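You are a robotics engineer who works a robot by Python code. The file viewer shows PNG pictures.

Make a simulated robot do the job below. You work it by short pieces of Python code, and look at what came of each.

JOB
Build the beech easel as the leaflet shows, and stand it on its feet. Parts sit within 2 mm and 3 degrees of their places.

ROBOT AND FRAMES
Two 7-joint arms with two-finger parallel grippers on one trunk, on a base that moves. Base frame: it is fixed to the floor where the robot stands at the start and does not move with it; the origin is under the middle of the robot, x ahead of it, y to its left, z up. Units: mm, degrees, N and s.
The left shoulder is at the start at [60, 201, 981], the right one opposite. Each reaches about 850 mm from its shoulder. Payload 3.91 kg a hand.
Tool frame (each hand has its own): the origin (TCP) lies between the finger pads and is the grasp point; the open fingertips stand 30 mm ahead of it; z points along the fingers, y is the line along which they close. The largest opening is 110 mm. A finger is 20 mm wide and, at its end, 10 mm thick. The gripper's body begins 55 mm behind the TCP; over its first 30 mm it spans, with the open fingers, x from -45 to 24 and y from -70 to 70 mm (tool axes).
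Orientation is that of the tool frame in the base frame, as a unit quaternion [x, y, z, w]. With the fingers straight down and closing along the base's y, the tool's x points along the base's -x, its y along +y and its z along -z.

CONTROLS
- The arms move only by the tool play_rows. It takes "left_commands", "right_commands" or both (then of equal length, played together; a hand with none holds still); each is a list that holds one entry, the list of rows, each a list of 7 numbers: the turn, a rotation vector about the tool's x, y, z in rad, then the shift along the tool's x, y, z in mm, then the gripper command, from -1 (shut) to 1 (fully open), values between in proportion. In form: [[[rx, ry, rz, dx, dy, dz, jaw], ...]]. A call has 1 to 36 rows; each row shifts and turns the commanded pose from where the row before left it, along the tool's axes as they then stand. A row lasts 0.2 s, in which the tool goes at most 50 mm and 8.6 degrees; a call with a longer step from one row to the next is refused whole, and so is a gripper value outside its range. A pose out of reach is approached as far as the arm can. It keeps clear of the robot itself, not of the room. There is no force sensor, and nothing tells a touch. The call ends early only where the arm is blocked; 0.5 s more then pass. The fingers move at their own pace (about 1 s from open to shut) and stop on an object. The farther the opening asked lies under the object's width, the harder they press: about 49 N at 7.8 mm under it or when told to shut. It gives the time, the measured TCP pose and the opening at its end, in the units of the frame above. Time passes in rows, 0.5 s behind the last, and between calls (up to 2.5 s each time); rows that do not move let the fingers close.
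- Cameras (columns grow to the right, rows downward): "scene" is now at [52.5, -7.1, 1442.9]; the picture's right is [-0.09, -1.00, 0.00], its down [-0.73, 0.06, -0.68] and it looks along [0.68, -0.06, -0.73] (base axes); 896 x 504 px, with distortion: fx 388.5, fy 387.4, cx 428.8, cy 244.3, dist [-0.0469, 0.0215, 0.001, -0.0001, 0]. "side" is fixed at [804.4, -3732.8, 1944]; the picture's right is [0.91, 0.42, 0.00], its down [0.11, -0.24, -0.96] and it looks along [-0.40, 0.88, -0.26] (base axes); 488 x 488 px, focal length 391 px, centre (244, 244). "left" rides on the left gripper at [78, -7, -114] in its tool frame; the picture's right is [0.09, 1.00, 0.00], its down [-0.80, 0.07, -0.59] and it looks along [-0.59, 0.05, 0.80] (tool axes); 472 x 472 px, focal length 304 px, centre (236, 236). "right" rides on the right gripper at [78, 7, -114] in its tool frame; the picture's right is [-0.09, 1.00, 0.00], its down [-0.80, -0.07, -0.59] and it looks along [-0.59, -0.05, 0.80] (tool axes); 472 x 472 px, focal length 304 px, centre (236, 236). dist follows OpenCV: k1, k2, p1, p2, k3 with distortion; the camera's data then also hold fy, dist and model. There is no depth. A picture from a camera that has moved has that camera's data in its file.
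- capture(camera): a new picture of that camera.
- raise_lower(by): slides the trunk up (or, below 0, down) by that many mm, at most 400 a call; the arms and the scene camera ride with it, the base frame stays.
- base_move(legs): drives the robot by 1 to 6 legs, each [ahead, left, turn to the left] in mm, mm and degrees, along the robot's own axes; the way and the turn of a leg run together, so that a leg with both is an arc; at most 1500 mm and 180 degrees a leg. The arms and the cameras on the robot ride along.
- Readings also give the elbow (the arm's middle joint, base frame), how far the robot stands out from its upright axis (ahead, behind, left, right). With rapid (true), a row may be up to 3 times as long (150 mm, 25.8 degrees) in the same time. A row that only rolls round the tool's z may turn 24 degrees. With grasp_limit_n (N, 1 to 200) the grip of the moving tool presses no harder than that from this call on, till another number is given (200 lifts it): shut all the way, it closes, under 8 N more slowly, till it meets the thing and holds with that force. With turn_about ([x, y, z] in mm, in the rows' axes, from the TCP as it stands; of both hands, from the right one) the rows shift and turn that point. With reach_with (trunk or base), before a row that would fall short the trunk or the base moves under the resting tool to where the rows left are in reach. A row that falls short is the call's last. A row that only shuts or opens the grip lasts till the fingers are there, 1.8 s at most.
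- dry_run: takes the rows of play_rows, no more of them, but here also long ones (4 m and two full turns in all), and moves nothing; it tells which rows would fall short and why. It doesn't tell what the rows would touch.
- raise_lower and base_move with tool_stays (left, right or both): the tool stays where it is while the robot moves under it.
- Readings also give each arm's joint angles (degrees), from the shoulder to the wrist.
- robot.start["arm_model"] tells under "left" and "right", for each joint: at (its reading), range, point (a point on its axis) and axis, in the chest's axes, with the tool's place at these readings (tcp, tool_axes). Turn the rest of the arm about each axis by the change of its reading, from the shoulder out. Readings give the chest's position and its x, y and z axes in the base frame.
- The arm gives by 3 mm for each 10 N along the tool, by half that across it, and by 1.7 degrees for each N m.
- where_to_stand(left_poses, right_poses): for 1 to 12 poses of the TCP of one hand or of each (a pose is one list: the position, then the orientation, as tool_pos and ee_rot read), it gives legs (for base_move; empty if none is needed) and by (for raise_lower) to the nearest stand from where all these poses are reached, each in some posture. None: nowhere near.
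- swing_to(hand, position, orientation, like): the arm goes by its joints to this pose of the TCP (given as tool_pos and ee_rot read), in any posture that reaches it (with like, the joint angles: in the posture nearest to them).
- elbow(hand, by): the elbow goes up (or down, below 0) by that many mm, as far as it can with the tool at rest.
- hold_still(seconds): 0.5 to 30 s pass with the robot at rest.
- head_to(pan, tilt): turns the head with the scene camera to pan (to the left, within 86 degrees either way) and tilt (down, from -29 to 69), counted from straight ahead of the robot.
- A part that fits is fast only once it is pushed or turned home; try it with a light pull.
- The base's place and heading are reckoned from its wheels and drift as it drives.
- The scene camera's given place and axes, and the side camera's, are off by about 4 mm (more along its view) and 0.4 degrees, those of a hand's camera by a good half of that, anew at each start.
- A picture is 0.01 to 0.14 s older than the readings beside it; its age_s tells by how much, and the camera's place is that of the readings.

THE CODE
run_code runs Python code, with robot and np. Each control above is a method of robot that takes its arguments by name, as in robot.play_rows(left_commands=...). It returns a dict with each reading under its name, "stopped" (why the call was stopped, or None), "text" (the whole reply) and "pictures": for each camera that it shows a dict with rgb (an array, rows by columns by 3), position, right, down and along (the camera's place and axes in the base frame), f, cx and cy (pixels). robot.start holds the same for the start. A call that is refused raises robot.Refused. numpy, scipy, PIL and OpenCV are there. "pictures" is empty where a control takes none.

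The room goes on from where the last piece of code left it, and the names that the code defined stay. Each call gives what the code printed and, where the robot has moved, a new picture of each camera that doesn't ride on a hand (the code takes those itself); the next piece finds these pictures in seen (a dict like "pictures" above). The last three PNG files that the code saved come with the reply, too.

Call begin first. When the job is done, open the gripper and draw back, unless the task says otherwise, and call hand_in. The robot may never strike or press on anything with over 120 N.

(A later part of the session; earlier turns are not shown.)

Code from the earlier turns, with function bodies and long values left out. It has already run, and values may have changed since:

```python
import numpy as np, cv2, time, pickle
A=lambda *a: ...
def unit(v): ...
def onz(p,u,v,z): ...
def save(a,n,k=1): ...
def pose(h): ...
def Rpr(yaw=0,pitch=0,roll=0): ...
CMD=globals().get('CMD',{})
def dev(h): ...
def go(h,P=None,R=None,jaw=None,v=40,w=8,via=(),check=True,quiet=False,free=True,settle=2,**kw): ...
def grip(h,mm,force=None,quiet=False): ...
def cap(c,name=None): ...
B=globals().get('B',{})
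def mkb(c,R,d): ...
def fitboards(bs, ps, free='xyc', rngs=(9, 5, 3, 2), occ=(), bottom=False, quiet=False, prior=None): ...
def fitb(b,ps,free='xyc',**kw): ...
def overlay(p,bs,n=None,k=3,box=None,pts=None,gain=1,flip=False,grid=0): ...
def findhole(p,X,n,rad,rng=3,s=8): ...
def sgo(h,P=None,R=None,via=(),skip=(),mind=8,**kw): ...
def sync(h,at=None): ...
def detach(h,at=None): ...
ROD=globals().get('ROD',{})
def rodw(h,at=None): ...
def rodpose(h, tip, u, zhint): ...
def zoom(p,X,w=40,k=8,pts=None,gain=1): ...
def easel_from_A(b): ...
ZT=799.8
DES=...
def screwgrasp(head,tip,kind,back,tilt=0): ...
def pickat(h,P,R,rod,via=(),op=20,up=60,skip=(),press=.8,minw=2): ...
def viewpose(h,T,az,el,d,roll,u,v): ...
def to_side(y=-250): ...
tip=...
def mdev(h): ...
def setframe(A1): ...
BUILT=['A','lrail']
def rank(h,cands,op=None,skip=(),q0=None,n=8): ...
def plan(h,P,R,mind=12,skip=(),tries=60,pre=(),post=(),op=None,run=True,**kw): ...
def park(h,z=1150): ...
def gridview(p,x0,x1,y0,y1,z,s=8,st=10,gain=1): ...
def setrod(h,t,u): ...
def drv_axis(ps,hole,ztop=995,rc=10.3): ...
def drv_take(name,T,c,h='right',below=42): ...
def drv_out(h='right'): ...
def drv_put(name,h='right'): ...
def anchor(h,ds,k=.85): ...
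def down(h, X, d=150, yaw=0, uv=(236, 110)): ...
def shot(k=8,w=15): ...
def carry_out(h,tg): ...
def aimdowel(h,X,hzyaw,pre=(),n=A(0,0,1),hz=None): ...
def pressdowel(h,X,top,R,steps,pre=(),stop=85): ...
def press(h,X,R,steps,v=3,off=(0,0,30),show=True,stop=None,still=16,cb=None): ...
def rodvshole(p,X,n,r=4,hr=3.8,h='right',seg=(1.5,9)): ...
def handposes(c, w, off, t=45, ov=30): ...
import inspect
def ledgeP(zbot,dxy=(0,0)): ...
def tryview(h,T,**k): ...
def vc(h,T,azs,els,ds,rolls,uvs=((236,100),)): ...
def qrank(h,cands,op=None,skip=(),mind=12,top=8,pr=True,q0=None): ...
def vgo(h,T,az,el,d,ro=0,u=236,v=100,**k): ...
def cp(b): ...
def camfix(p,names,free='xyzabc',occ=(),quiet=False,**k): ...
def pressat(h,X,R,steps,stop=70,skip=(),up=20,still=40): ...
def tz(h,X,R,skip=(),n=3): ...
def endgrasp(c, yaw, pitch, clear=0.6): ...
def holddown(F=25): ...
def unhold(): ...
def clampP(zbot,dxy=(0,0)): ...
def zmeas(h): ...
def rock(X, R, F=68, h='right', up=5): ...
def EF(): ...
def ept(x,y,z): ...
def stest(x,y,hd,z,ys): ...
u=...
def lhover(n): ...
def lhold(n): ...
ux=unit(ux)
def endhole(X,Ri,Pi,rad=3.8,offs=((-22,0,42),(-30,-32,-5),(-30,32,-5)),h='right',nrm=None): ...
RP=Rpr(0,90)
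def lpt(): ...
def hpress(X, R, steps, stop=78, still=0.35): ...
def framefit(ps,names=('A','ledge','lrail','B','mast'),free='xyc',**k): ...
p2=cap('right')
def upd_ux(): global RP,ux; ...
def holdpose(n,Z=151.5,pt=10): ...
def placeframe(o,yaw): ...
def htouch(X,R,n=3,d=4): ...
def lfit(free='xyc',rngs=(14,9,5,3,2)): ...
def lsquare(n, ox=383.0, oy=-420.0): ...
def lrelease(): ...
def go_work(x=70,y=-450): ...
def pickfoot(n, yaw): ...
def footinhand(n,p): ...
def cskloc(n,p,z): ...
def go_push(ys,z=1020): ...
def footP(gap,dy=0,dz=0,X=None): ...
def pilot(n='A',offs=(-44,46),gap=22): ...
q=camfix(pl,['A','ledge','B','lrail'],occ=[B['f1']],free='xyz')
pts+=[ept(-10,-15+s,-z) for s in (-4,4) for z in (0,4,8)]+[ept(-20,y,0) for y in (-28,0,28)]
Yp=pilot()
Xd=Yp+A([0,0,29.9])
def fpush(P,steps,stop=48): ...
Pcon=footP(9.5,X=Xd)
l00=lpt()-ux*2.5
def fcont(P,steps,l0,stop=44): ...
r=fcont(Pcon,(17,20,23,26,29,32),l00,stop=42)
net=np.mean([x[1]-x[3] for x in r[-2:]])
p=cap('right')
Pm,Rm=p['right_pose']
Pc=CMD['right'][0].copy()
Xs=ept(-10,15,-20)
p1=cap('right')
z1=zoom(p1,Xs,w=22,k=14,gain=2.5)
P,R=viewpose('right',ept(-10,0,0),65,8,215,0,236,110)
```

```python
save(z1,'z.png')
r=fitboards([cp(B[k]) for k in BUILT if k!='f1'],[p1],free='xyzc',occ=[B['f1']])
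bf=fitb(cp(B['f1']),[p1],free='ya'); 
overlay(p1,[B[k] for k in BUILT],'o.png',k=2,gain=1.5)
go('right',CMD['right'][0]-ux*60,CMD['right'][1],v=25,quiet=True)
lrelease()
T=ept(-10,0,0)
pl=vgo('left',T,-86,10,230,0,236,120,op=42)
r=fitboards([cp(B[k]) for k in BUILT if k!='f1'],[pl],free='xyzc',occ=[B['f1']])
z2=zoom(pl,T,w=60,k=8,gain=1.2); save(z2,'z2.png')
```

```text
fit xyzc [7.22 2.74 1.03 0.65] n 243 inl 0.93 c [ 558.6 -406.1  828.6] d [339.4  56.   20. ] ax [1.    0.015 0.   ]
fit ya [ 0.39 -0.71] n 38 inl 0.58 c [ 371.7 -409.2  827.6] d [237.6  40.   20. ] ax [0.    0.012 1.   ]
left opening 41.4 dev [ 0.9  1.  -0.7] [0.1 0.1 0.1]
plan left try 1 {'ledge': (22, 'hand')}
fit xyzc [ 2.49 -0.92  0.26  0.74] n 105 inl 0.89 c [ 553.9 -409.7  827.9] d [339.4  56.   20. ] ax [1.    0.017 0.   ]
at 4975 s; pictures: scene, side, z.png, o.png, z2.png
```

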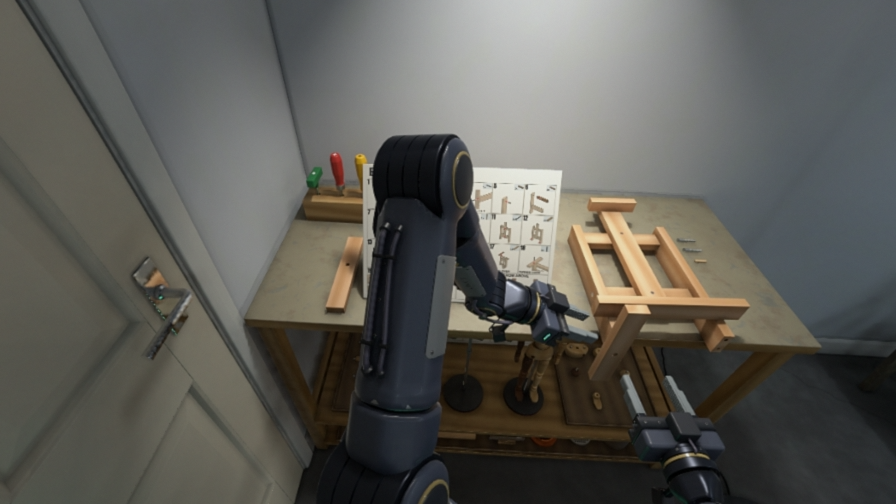

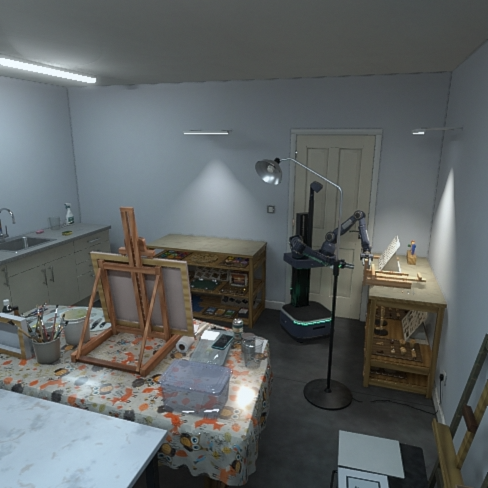

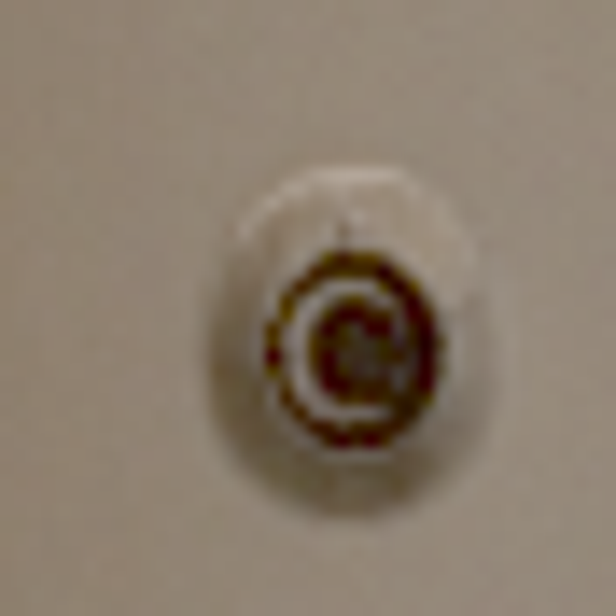

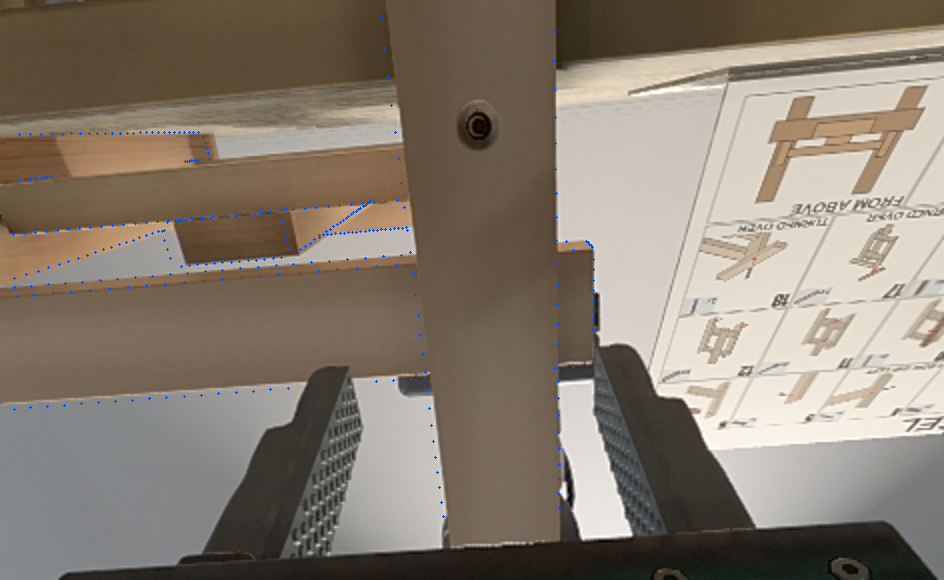

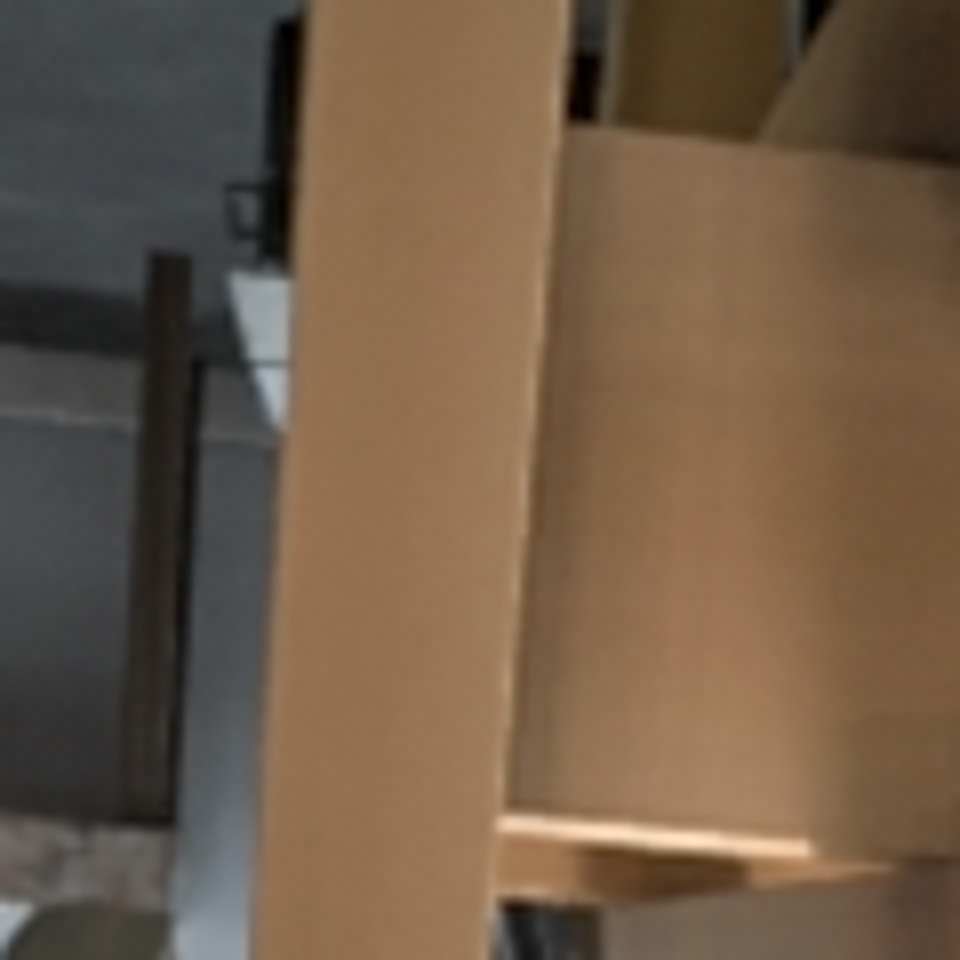

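```python
setframe(r[0]); b=cp(B['A']); b['c'][2]=827.6; setframe(b); upd_ux()
def parkboth():
    park('left')
    if pose('right')[0][2]<960: plan('right',A([150,CMD['right'][0][1]-70,1000]),Rpr(0,45))
    park('right')
go('left',CMD['left'][0]+A([-10,30,130]),CMD['left'][1],v=30,quiet=True)
parkboth()
go_work(70,-450)
ps=cap('scene'); r=fitboards([cp(B[k]) for k in BUILT],[ps],free='xyc'); setframe(r[0]); upd_ux()
grip('right',50)
P,R=down('right',A([705,-720,ZT]),200,90)
plan('right',P+A([0,0,10]),R,op=50); anchor('right',[mdev('right')],0.7); p=cap('right')
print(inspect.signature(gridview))
a=gridview(p,A([720,-720,ZT+4]),45) if False else None
save(p['rgb'],'o.png',2); pS=p
```

```text
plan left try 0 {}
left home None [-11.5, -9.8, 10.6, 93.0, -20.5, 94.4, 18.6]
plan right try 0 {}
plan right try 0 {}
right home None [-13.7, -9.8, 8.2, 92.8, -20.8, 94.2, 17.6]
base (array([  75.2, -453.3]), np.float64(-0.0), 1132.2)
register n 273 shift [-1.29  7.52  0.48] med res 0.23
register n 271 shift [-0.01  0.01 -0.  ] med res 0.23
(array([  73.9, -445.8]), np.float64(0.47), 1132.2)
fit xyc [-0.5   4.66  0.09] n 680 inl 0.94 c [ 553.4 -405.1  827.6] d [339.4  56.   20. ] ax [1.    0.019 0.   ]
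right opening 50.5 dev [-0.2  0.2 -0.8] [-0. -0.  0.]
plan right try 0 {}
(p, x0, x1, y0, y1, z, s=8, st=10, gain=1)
at 5004 s; pictures: scene, side, o.png
```

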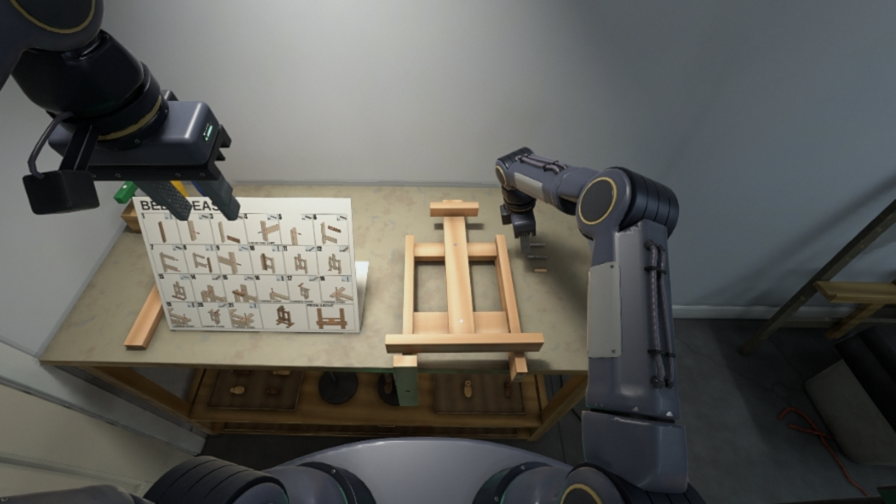

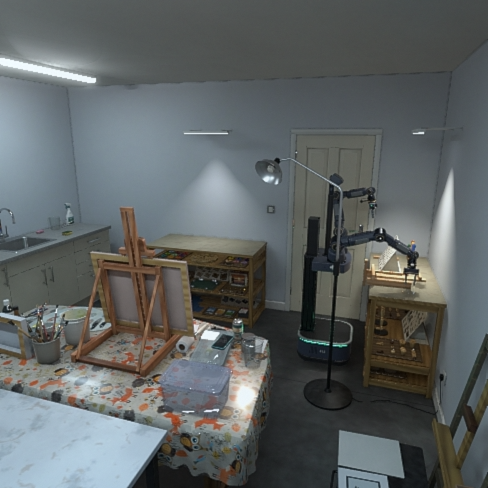

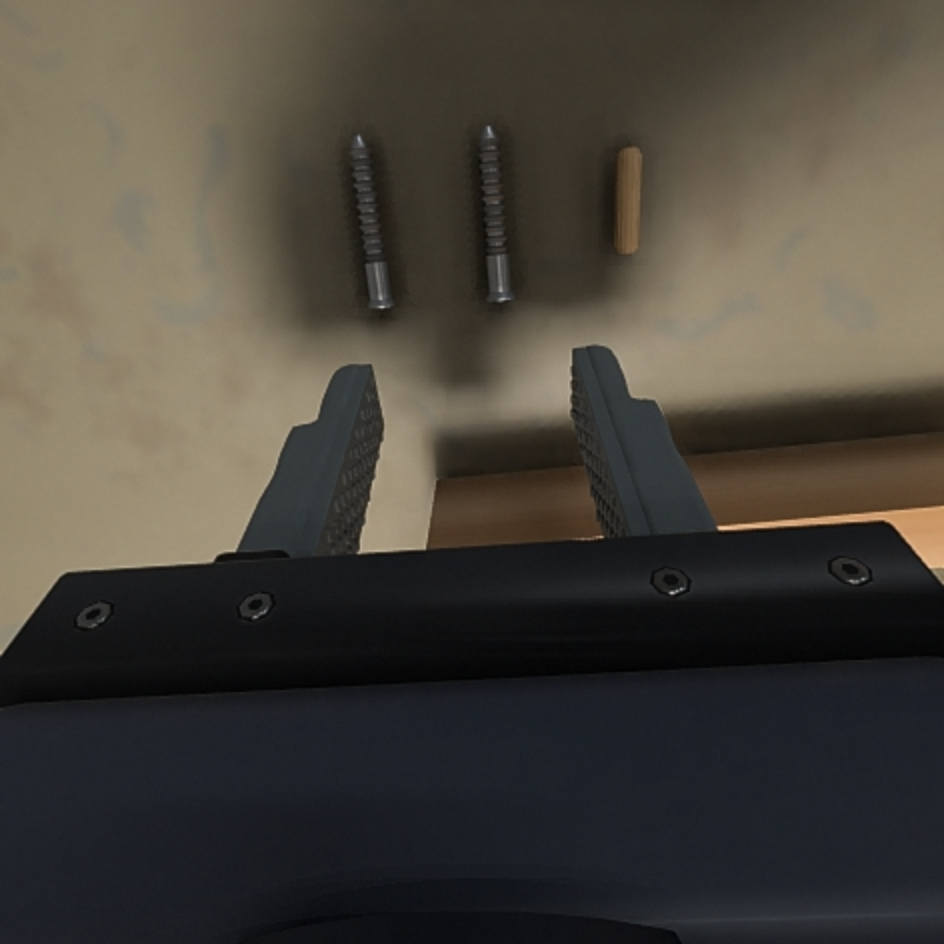

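```python
def px2w(p,u,v,z):
    try: return A(onz(p,(u,v),z))
    except Exception: return A(onz(p,u,v,z))
hd=px2w(pS,500.5/2,301/2,ZT+5); tp=px2w(pS,488/2,124/2,ZT+2.5)
print(hd,tp,np.linalg.norm(hd-tp))
hd2=px2w(pS,381/2,307/2,ZT+5); tp2=px2w(pS,359/2,134/2,ZT+2.5); print(hd2,tp2,np.linalg.norm(hd2-tp2))
r=screwgrasp(hd[:2],tp[:2],'C',3.5,20) 
print(r)
rank('right',[('g',r[0],r[1])],op=20,skip=('table',))
```

```text
[ 699.141 -694.166  804.8  ] [ 699.413 -745.055  802.3  ] 50.95093299751296
[ 738.128 -695.511  804.8  ] [ 738.039 -745.676  802.3  ] 50.22795140227057
(array([ 699.157, -697.247,  831.411]), array([[-0.005,  1.   ,  0.002],
       [ 0.94 ,  0.005, -0.342],
       [-0.342, -0.   , -0.94 ]]), {'tip': array([-34.836,  -0.   ,  42.772]), 'u': array([-0.928,  0.   ,  0.373]), 'L': 50, 'r': 3.5})
right g 0.0 {'B': (30, 'hand'), 'mast': (46, 'hand'), 'urail': (55, 'hand')} [-1, 74, -7, 56, -41, 57, 114] [460, -670, 1220]
at 5004 s; pictures: none, as the robot has not moved
```

```python
def getscrew(hd,tp):
    P,R,rod=screwgrasp(hd[:2],tp[:2],'C',3.5,20)
    go('right',CMD['right'][0]+A([-40,0,120]),CMD['right'][1],v=30,quiet=True)
    grip('right',20,quiet=True)
    plan('right',P+A([0,0,45]),R,op=20,pre=[(A([P[0]-50,P[1],1000]),Rpr(0,0))])
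    anchor('right',[mdev('right')],0.7)
    p=cap('right'); z1=zoom(p,(hd+tp)/2,w=60,k=5,pts=[hd,tp],gain=1.5)
    pickat('right',P,R,rod,up=60)
    p=cap('right'); Pm,Rm=p['right_pose']; rd=ROD['right']
    tip=Pm+Rm@rd['tip']; u=Rm@rd['u']
    z2=zoom(p,tip-u*25,w=60,k=5,pts=[tip,tip-u*50],gain=1.5)
    save(np.hstack([z1,z2]),'z.png'); return p
p=getscrew(hd,tp); print(ROD['right'])
```

```text
plan right try 0 {}
pick dev [0.2 0.9 0.7] width 5.5 5.4
{'tip': array([-34.836,  -0.   ,  42.772]), 'u': array([-0.928,  0.   ,  0.373]), 'L': 50, 'r': 3.5}
at 5019 s; pictures: scene, side, z.png
```

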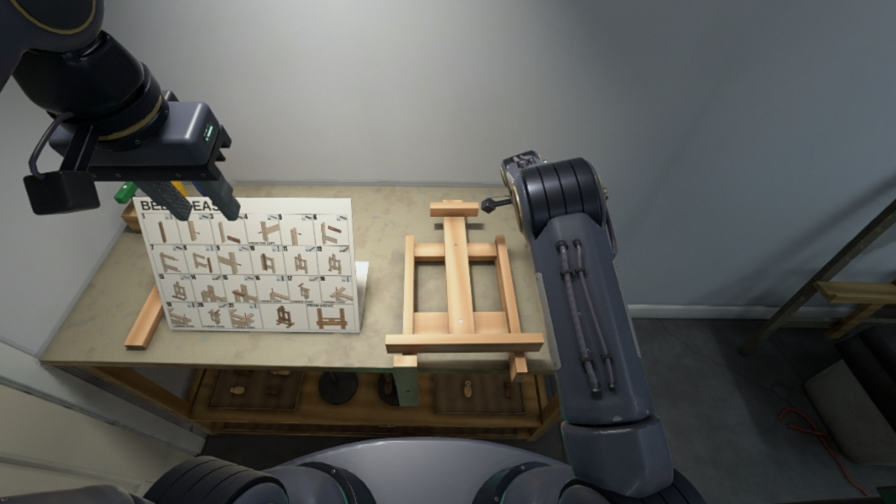

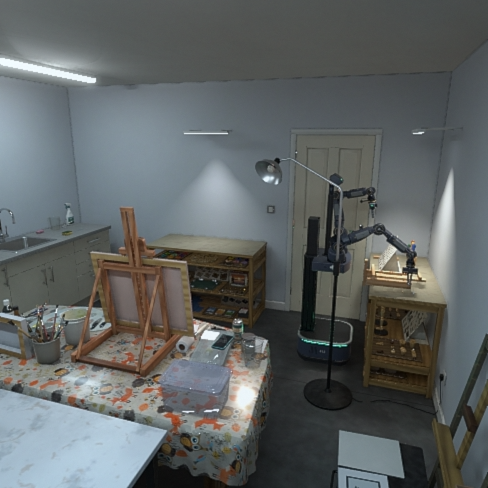

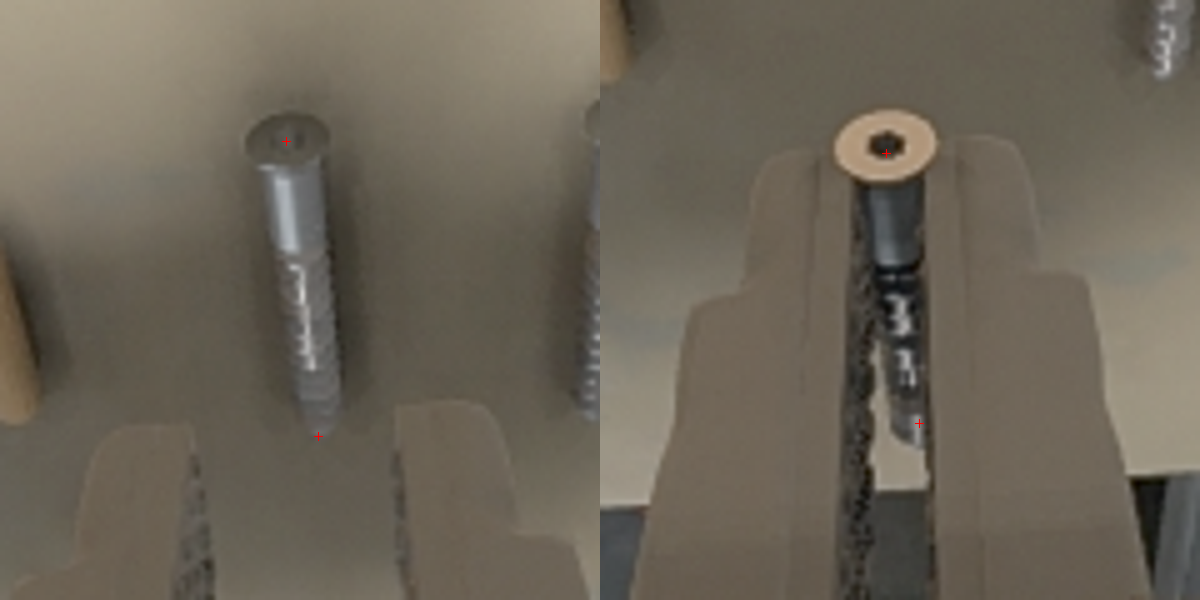

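```python
go('right',CMD['right'][0]+A([-30,0,100]),CMD['right'][1],v=30,quiet=True)
plan('right',A([560,-700,1050]),Rpr(0,0)); park('right')
go_push(-410)
ps=cap('scene'); r=fitboards([cp(B[k]) for k in BUILT],[ps],free='xyc'); setframe(r[0]); upd_ux(); print(EF()[0],ux)
Xs=ept(-10,15,-20)
Pi,Ri=rodpose('right',Xs-ux*25,ux,A([0,0,-1.])); print(Pi,Ri[:,2])
plan('right',Pi,Ri,op=6); anchor('right',[mdev('right')],0.7)
T=Xs-ux*40
c=qrank('left',vc('left',T,(-90,-80),(0,10),(190,220),(0,),uvs=((236,110),)),op=42,top=20)
```

```text
plan right try 0 {}
plan right try 0 {}
right home None [-10.5, -10.0, 4.1, 112.8, -22.0, 73.3, 18.4]
base (array([-144.3,  -75.1]), np.float64(-51.03), 1132.4)
plan left try 0 {}
register n 213 shift [ 0.58 -6.07 -1.  ] med res 0.39
register n 204 shift [ 0.01  0.12 -0.01] med res 0.36
(array([-143.8,  -81.1]), np.float64(-52.04), 1020.7)
fit xyc [-0.35 -0.4  -0.  ] n 766 inl 0.96 c [ 553.1 -405.5  827.6] d [339.4  56.   20. ] ax [1.    0.019 0.   ]
[ 383.28  -418.634  827.6  ] [1.    0.019 0.   ]
[ 289.83  -410.38   839.284] [ 0.373  0.007 -0.928]
plan right try 0 {}
(-90, 0, 220, 0, 236, 110) 29 {'ohand': (29, 'hand'), 'f1': (38, 'hand'), 'table': (54, 'hand')} [85, 76, 68, 121, 6, 1, -112]
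(-90, 10, 220, 0, 236, 110) 13 {'ohand': (13, 'hand'), 'f1': (28, 'hand'), 'A': (48, 'hand')} [76, 59, 64, 122, 2, -2, -93]
(-80, 0, 220, 0, 236, 110) 22 {'ohand': (22, 'hand'), 'f1': (45, 'hand'), 'A': (64, 'hand')} [40, 45, 11, 129, -57, -57, -18]
3 of 8
at 5044 s; pictures: scene, side
```

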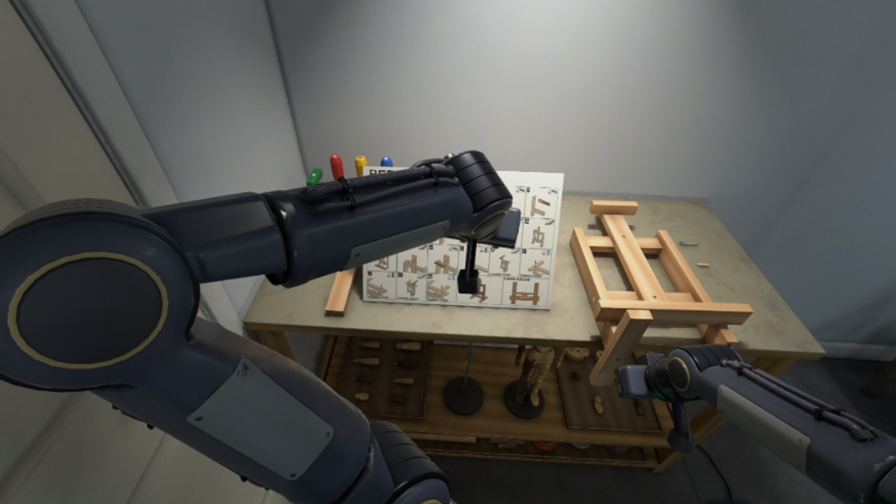

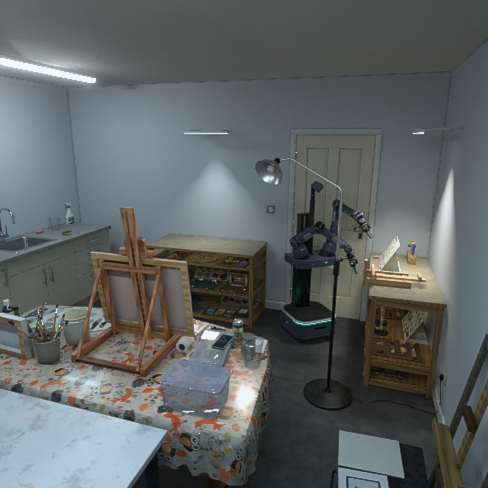

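```python
pl=vgo('left',T,-76,4,228,0,236,110,op=42)
q=camfix(pl,['A','f1','ledge'],free='xyz')
tip,u=rodw('right')
pts=[tip-u*d for d in (0,10,20,30,40,50)]+[Xs,Xs-ux*10,Xs-ux*20]
save(zoom(q,T+ux*5,w=70,k=8,pts=pts,gain=1.3),'z.png')
overlay(q,[B['A'],B['f1'],B['ledge']],'o.png',k=2)
```

```text
Traceback (most recent call last):
  File "code440", line 1, in <module>
    pl=vgo('left',T,-76,4,228,0,236,110,op=42)
  File "code331", line 3, in vgo
    plan(h,P,R,**k);
    ~~~~^^^^^^^^^^^
RuntimeError: no plan [(381, {'ohand': (6, 'hand')}), (0, {'ohand': (-17, 'hand')}), (270, {'ohand': (-7, 'hand')}), (294, {'ohand': (5, 'hand')}), (86, {'ohand': (1, 'hand')})]
at 5044 s; pictures: none, as the robot has not moved
```

```python
go('right',Pi+A([-30,-120,20]),Ri,v=30,quiet=True)
pl=vgo('left',T,-78,6,232,0,236,110,op=42)
sgo('right',Pi,Ri,v=20,mind=8); anchor('right',[mdev('right')],0.7)
pl=cap('left')
q=camfix(pl,['A','f1','ledge'],free='xyz')
tip,u=rodw('right')
pts=[tip-u*d for d in (0,10,20,30,40,50)]+[Xs,Xs-ux*10,Xs-ux*20]
save(zoom(q,T+ux*5,w=70,k=8,pts=pts,gain=1.3),'z.png')
overlay(q,[B['A'],B['f1'],B['ledge']],'o.png',k=2)
```

```text
plan left try 1 {}
right at [ 290.3 -409.1  838.9] err [ 0.5  1.3 -0.4] rot [-0.1  0.1  0. ] open 5.5 elb [ -48. -434. 1204.] 
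fit xyz [-0.27 -2.68  0.35] n 121 inl 0.84 c [ 552.8 -408.1  827.9] d [339.4  56.   20. ] ax [1.    0.019 0.   ]
at 5053 s; pictures: scene, side, z.png, o.png
```

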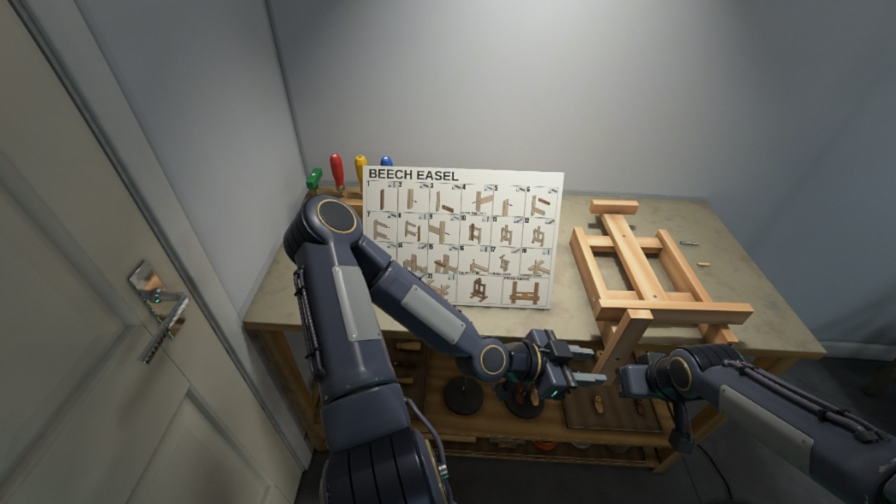

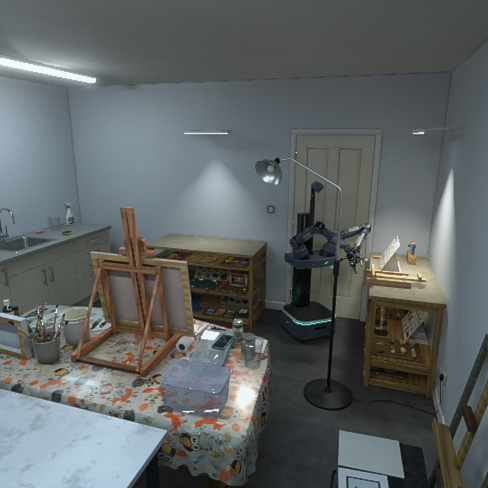

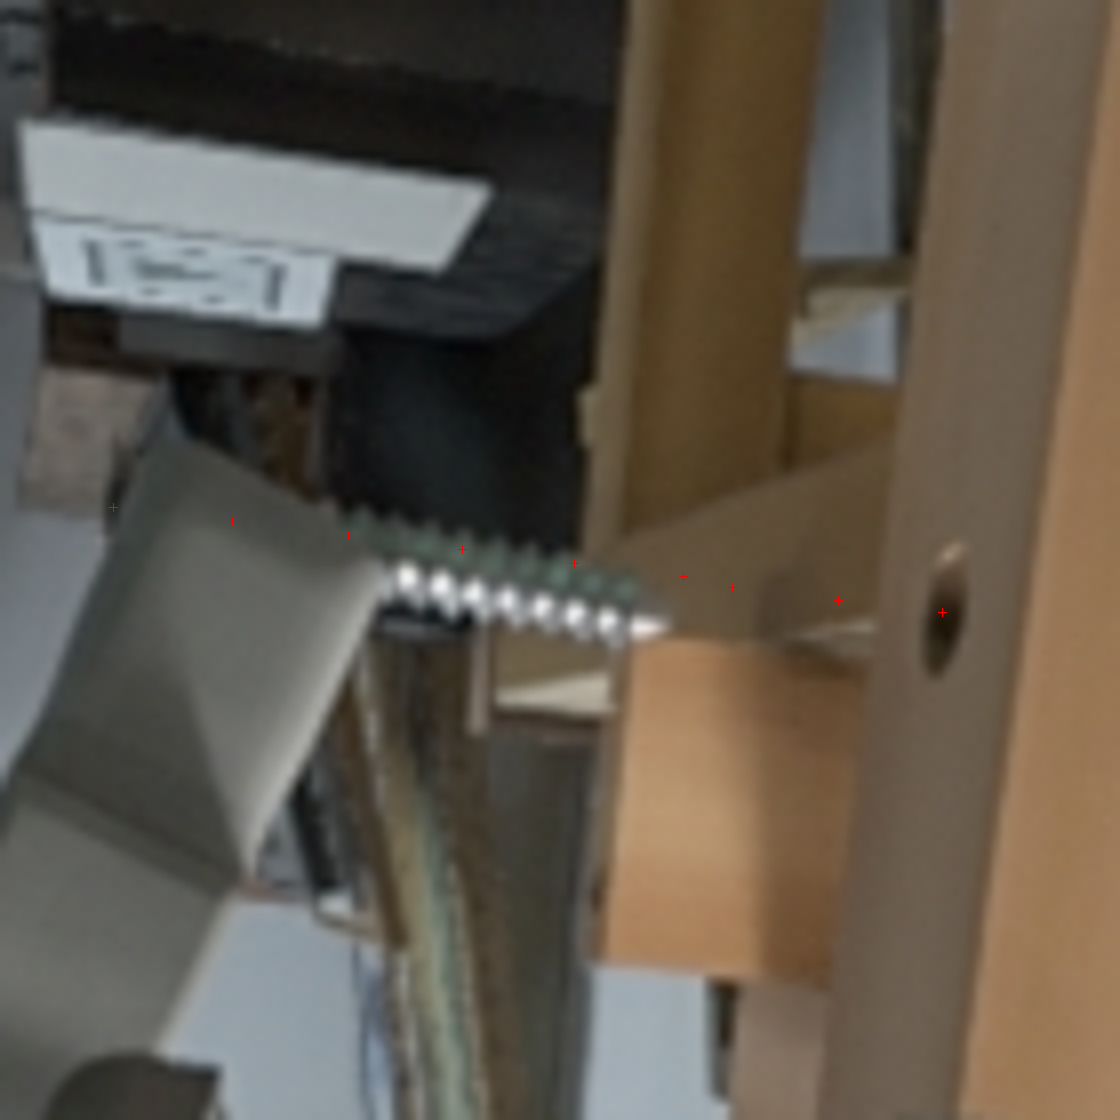

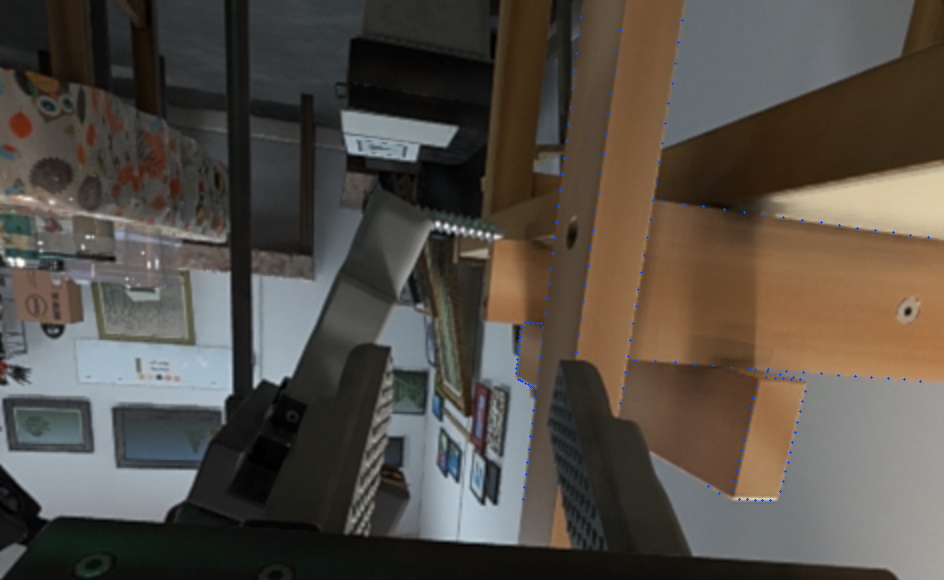

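```python
tip,u=rodw('right')
setrod('right',tip-ux*0.8+A([0,0,3.9]),unit(u+A([0,0,np.tan(np.radians(5.1))])))
Pi,Ri=rodpose('right',Xs-ux*12,ux,A([0,0,-1.]))
rs=[]
for o in ((-10,-34,12),(-2,0,52)):
    sgo('right',Pi+A(o)*1.0,Ri,v=20,quiet=True,mind=6); anchor('right',[mdev('right')],0.5)
    p=cap('right'); r=findhole(p,Xs,-ux,5.2,rng=4); print(o,r[0]-Xs,r[1],r[2]); rs.append(zoom(p,Xs,w=30,k=7,pts=[r[0]+A([0,5.2*np.cos(a),5.2*np.sin(a)]) for a in np.linspace(0,6.28,10)],gain=1.5))
save(np.hstack(rs),'z2.png')
sgo('right',Pi,Ri,v=15,mind=5); anchor('right',[mdev('right')],0.7); go('right',Pi,Ri,v=5)
pl=cap('left'); q=camfix(pl,['A','f1','ledge'],free='xyz')
tip,u=rodw('right')
pts=[tip-u*d for d in (0,10,20,30,40,50)]+[Xs,Xs-ux*5]
save(zoom(q,T+ux*12,w=60,k=8,pts=pts,gain=1.3),'z.png')
```

```text
(-10, -34, 12) [ 0.014 -0.75   0.375] 5.200000000000001 0.20758439385189797
(-2, 0, 52) [-0.044  2.375  3.375] 4.6000000000000005 0.10476430960580702
right at [ 305.2 -409.2  838.8] err [-0.7  0.9 -0.7] rot [-0.  -0.1  0. ] open 5.5 elb [ -30. -430. 1185.] 
right at [ 304.8 -409.5  839.4] err [-1.   0.6 -0.1] rot [ 0.1 -0.1  0.1] open 5.5 elb [ -29. -429. 1188.] 
fit xyz [-0.13 -2.59  0.31] n 122 inl 0.87 c [ 552.9 -408.1  827.9] d [339.4  56.   20. ] ax [1.    0.019 0.   ]
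at 5057 s; pictures: scene, side, z2.png, z.png
```

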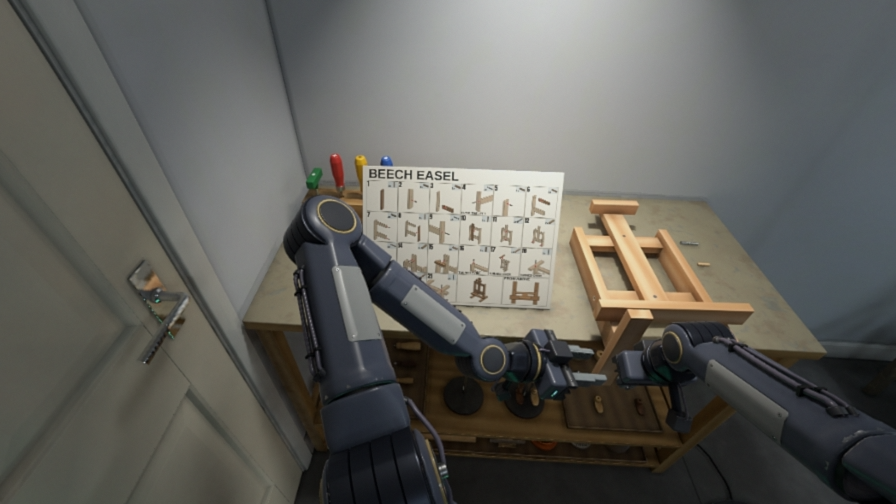

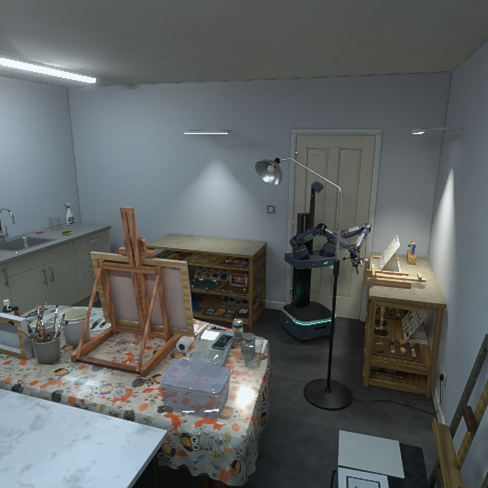

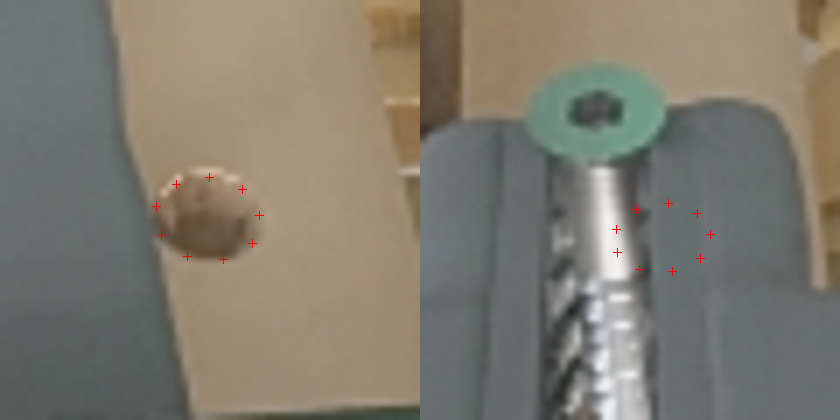

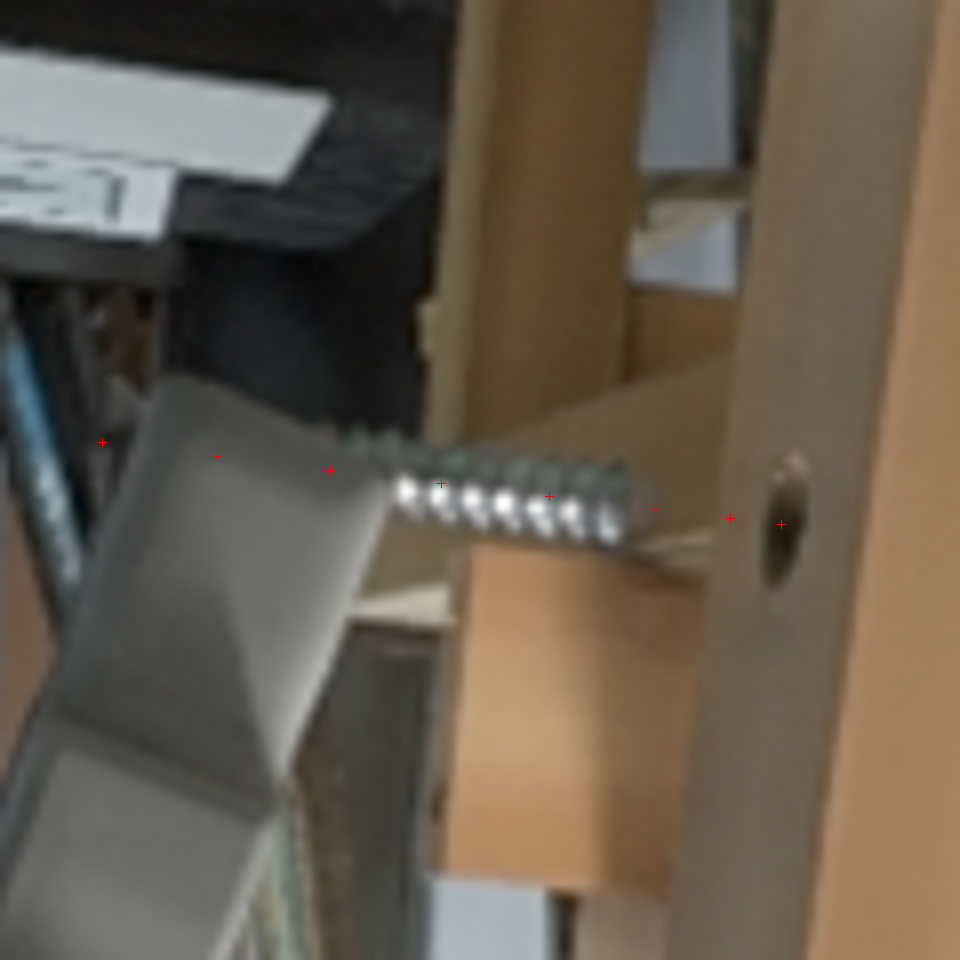

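```python
Xs2=Xs+A([0,-0.5,0.1])
P0s,Ri=rodpose('right',Xs2,ux,A([0,0,-1.]))
def footx():
    p=cap('left'); r=fitboards([cp(B['A']),cp(B['f1']),cp(B['ledge'])],[p],free='x',quiet=True,rngs=(5,3,2)); return r[0]['c'][0]-B['A']['c'][0],p
x0,_=footx()
for s in (-3,3,8,13,17,20,22,23.5,25):
    go('right',P0s+ux*s,Ri,v=3,quiet=True,free=False)
    m=zmeas('right'); dx,p=footx()
    print(s,'went',round((m-P0s)@ux,1),'lat',(m-P0s)[1:].round(1),'frame',round(dx-x0,2),dev('right')[1])
    if dx-x0>0.6: break
save(zoom(p,Xs-ux*15,w=60,k=8,gain=1.3),'z.png')
```

```text
-3 went -1.8 lat [-0.1 -1. ] frame -0.0 [ 0.1 -0.1  0.1]
3 went 3.5 lat [0.5 0.1] frame 0.01 [ 0.1 -0.1  0.1]
8 went 9.5 lat [0.7 0.5] frame -0.01 [ 0.1 -0.1  0.1]
13 went 13.9 lat [ 0.8 -0.5] frame -0.05 [ 0.1 -0.1  0.1]
17 went 17.3 lat [ 0.3 -1. ] frame -0.06 [ 0.1 -0.2  0.2]
20 went 19.1 lat [0.6 0.5] frame -0.13 [ 0.1 -0.2  0.2]
22 went 21.3 lat [ 0.9 -0.5] frame 0.38 [ 0.1 -0.6  0.2]
23.5 went 22.9 lat [-0.5 -0.3] frame 2.13 [ 0.1 -0.6  0.2]
at 5064 s; pictures: scene, side, z.png
```

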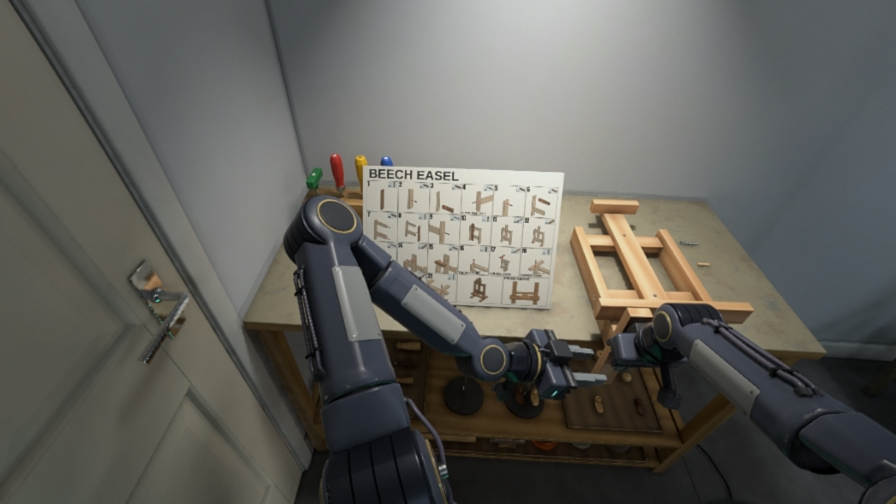

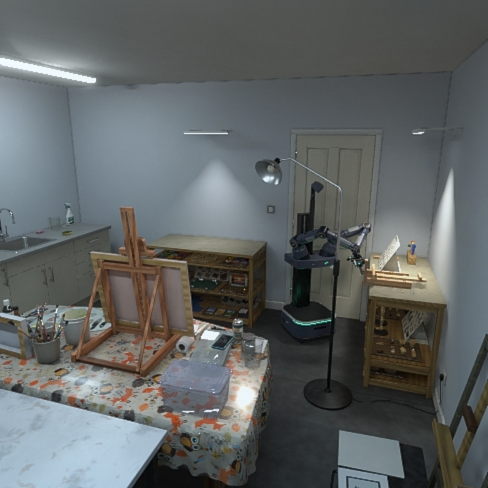

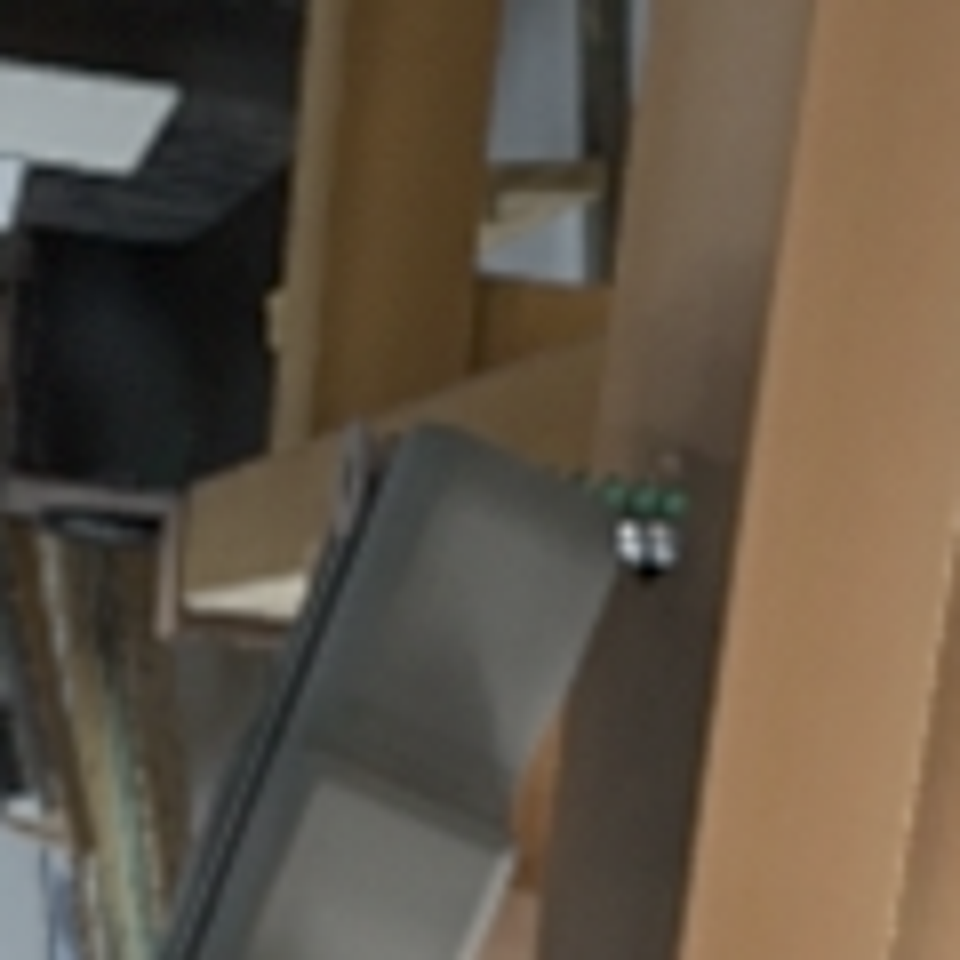

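```python
o,R_=EF(); placeframe(o+A([2.1,0,0]),np.degrees(np.arctan2(ux[1],ux[0])))
go('left',CMD['left'][0]+A([0,70,40]),CMD['left'][1],v=30,quiet=True)
go('left',CMD['left'][0]+A([10,0,150]),CMD['left'][1],v=30,quiet=True)
r=lhover('A'); print(easel_from_A(r[0])[0],EF()[0])
setframe(r[0]); upd_ux()
XL,RL=lhold('A')
l0=lpt(); r0=zmeas('right'); Pc=CMD['right'][0].copy()
for s in (1.5,3,4.5,6):
    go('right',Pc+ux*s,Ri,v=2,quiet=True,free=False)
    w=(zmeas('right')-r0)@ux; dl=(lpt()-l0)@ux
    print(s,'went',round(w,1),'left',round(dl,1),'net',round(w-dl,1),dev('right'))
```

```text
plan left try 5 {'ohand': (28, 'hand')}
fit xyc [ 2.08 -1.92 -0.21] n 199 inl 0.9 c [ 556.9 -407.4  827.6] d [339.4  56.   20. ] ax [1.    0.015 0.   ]
[ 387.114 -419.941  827.6  ] [ 385.08 -418.64  827.6 ]
left at [ 537.9 -406.1  842.1] err [-0.6  1.5 -0.5] rot [-0.  -0.  -0.3] open 43.8 elb [ 237. -263. 1134.] 
left opening 19.7 dev [-0.3  0.9 -0.5] [-0.4  0.1 -0.2]
1.5 went 0.1 left 0.0 net 0.1 (array([-1.5,  0.1, -1.5]), array([ 0.2, -0.3, -0. ]))
3 went 1.9 left 1.1 net 0.8 (array([-0.6,  0.3, -0.7]), array([ 0.2, -0.5,  0.1]))
4.5 went 2.0 left 1.2 net 0.8 (array([-2.3, -0.9, -0.1]), array([ 0.1, -0.6,  0.1]))
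6 went 3.7 left 1.5 net 2.2 (array([-2.8, -1.1,  0.1]), array([ 0.1, -0.8, -0. ]))
at 5079 s; pictures: scene, side, o.png
```

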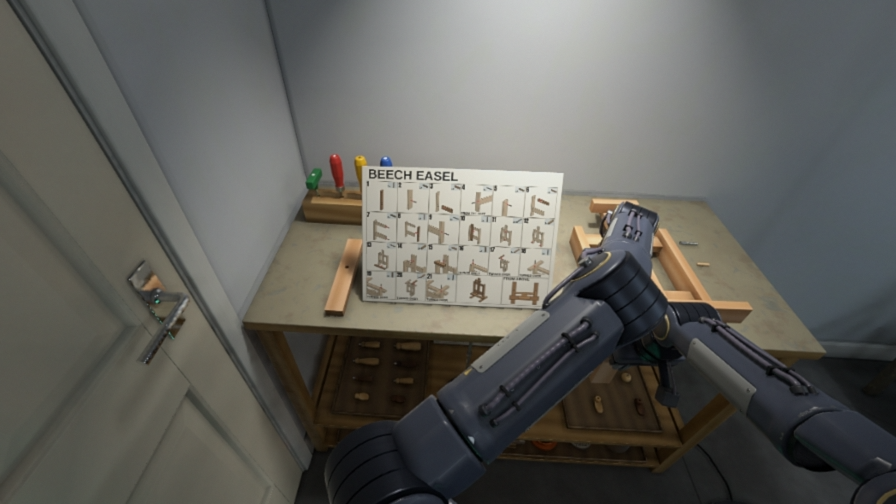

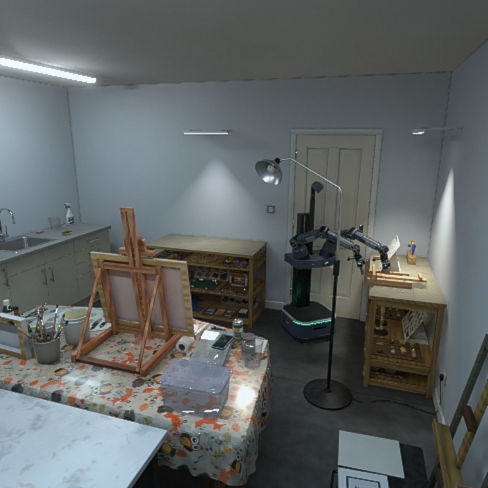

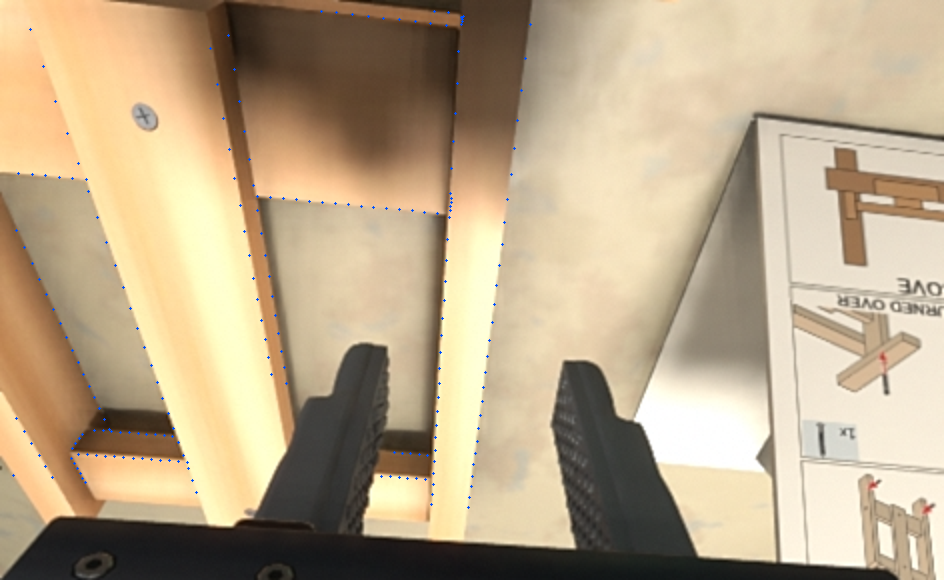

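```python
go('right',Pc+ux*2.2,Ri,v=3,free=False)
grip('right',12); grip('right',24)
Pc=CMD['right'][0].copy()
go('right',Pc-Ri[:,2]*22,Ri,v=8,quiet=True)
go('right',Pc-Ri[:,2]*22+A([-30,0,15]),Ri,v=15,quiet=True)
p=cap('right'); Xs=ept(-10,15,-20)
save(zoom(p,Xs-ux*15,w=60,k=7,pts=[Xs,Xs-ux*27.5],gain=1.5),'z.png')
B['scr']=mkb(Xs-ux*14,np.eye(3),A([28.,10,10]))
go('right',Pc+A([-90,-60,60]),Ri,v=25,quiet=True)
lrelease()
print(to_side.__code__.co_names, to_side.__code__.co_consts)
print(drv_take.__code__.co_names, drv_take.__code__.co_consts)
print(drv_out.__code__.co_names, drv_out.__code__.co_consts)
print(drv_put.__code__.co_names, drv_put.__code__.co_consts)
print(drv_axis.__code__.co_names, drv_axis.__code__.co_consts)
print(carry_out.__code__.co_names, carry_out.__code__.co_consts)
```

```text
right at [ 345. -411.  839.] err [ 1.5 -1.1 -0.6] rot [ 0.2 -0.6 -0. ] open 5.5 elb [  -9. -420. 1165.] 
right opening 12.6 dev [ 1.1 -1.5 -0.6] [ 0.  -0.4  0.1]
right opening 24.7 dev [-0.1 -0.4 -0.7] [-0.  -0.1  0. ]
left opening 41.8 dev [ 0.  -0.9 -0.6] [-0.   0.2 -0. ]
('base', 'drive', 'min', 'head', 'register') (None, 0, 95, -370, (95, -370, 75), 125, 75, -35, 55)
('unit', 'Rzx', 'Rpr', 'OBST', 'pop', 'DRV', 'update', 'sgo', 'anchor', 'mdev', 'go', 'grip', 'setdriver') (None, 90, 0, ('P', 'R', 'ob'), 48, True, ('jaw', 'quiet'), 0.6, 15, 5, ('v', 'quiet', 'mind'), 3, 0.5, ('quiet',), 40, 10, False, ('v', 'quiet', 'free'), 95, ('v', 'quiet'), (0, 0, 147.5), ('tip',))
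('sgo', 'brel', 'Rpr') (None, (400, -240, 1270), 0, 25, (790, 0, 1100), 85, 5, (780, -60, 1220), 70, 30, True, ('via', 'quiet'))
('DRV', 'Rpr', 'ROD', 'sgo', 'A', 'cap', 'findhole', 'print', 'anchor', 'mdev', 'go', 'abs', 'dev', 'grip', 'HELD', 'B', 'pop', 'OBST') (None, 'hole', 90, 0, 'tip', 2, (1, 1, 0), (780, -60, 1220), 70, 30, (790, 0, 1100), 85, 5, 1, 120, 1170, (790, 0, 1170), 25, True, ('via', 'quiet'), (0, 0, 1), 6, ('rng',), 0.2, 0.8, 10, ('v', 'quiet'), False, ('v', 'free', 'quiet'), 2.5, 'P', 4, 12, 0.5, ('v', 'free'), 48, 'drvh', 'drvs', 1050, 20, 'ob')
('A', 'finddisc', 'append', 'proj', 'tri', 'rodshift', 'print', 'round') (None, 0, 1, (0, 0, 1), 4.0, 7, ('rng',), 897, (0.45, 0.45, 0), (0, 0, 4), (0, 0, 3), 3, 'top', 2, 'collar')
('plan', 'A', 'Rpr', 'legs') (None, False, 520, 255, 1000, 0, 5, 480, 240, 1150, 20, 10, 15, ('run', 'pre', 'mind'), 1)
at 5091 s; pictures: scene, side, z.png
```

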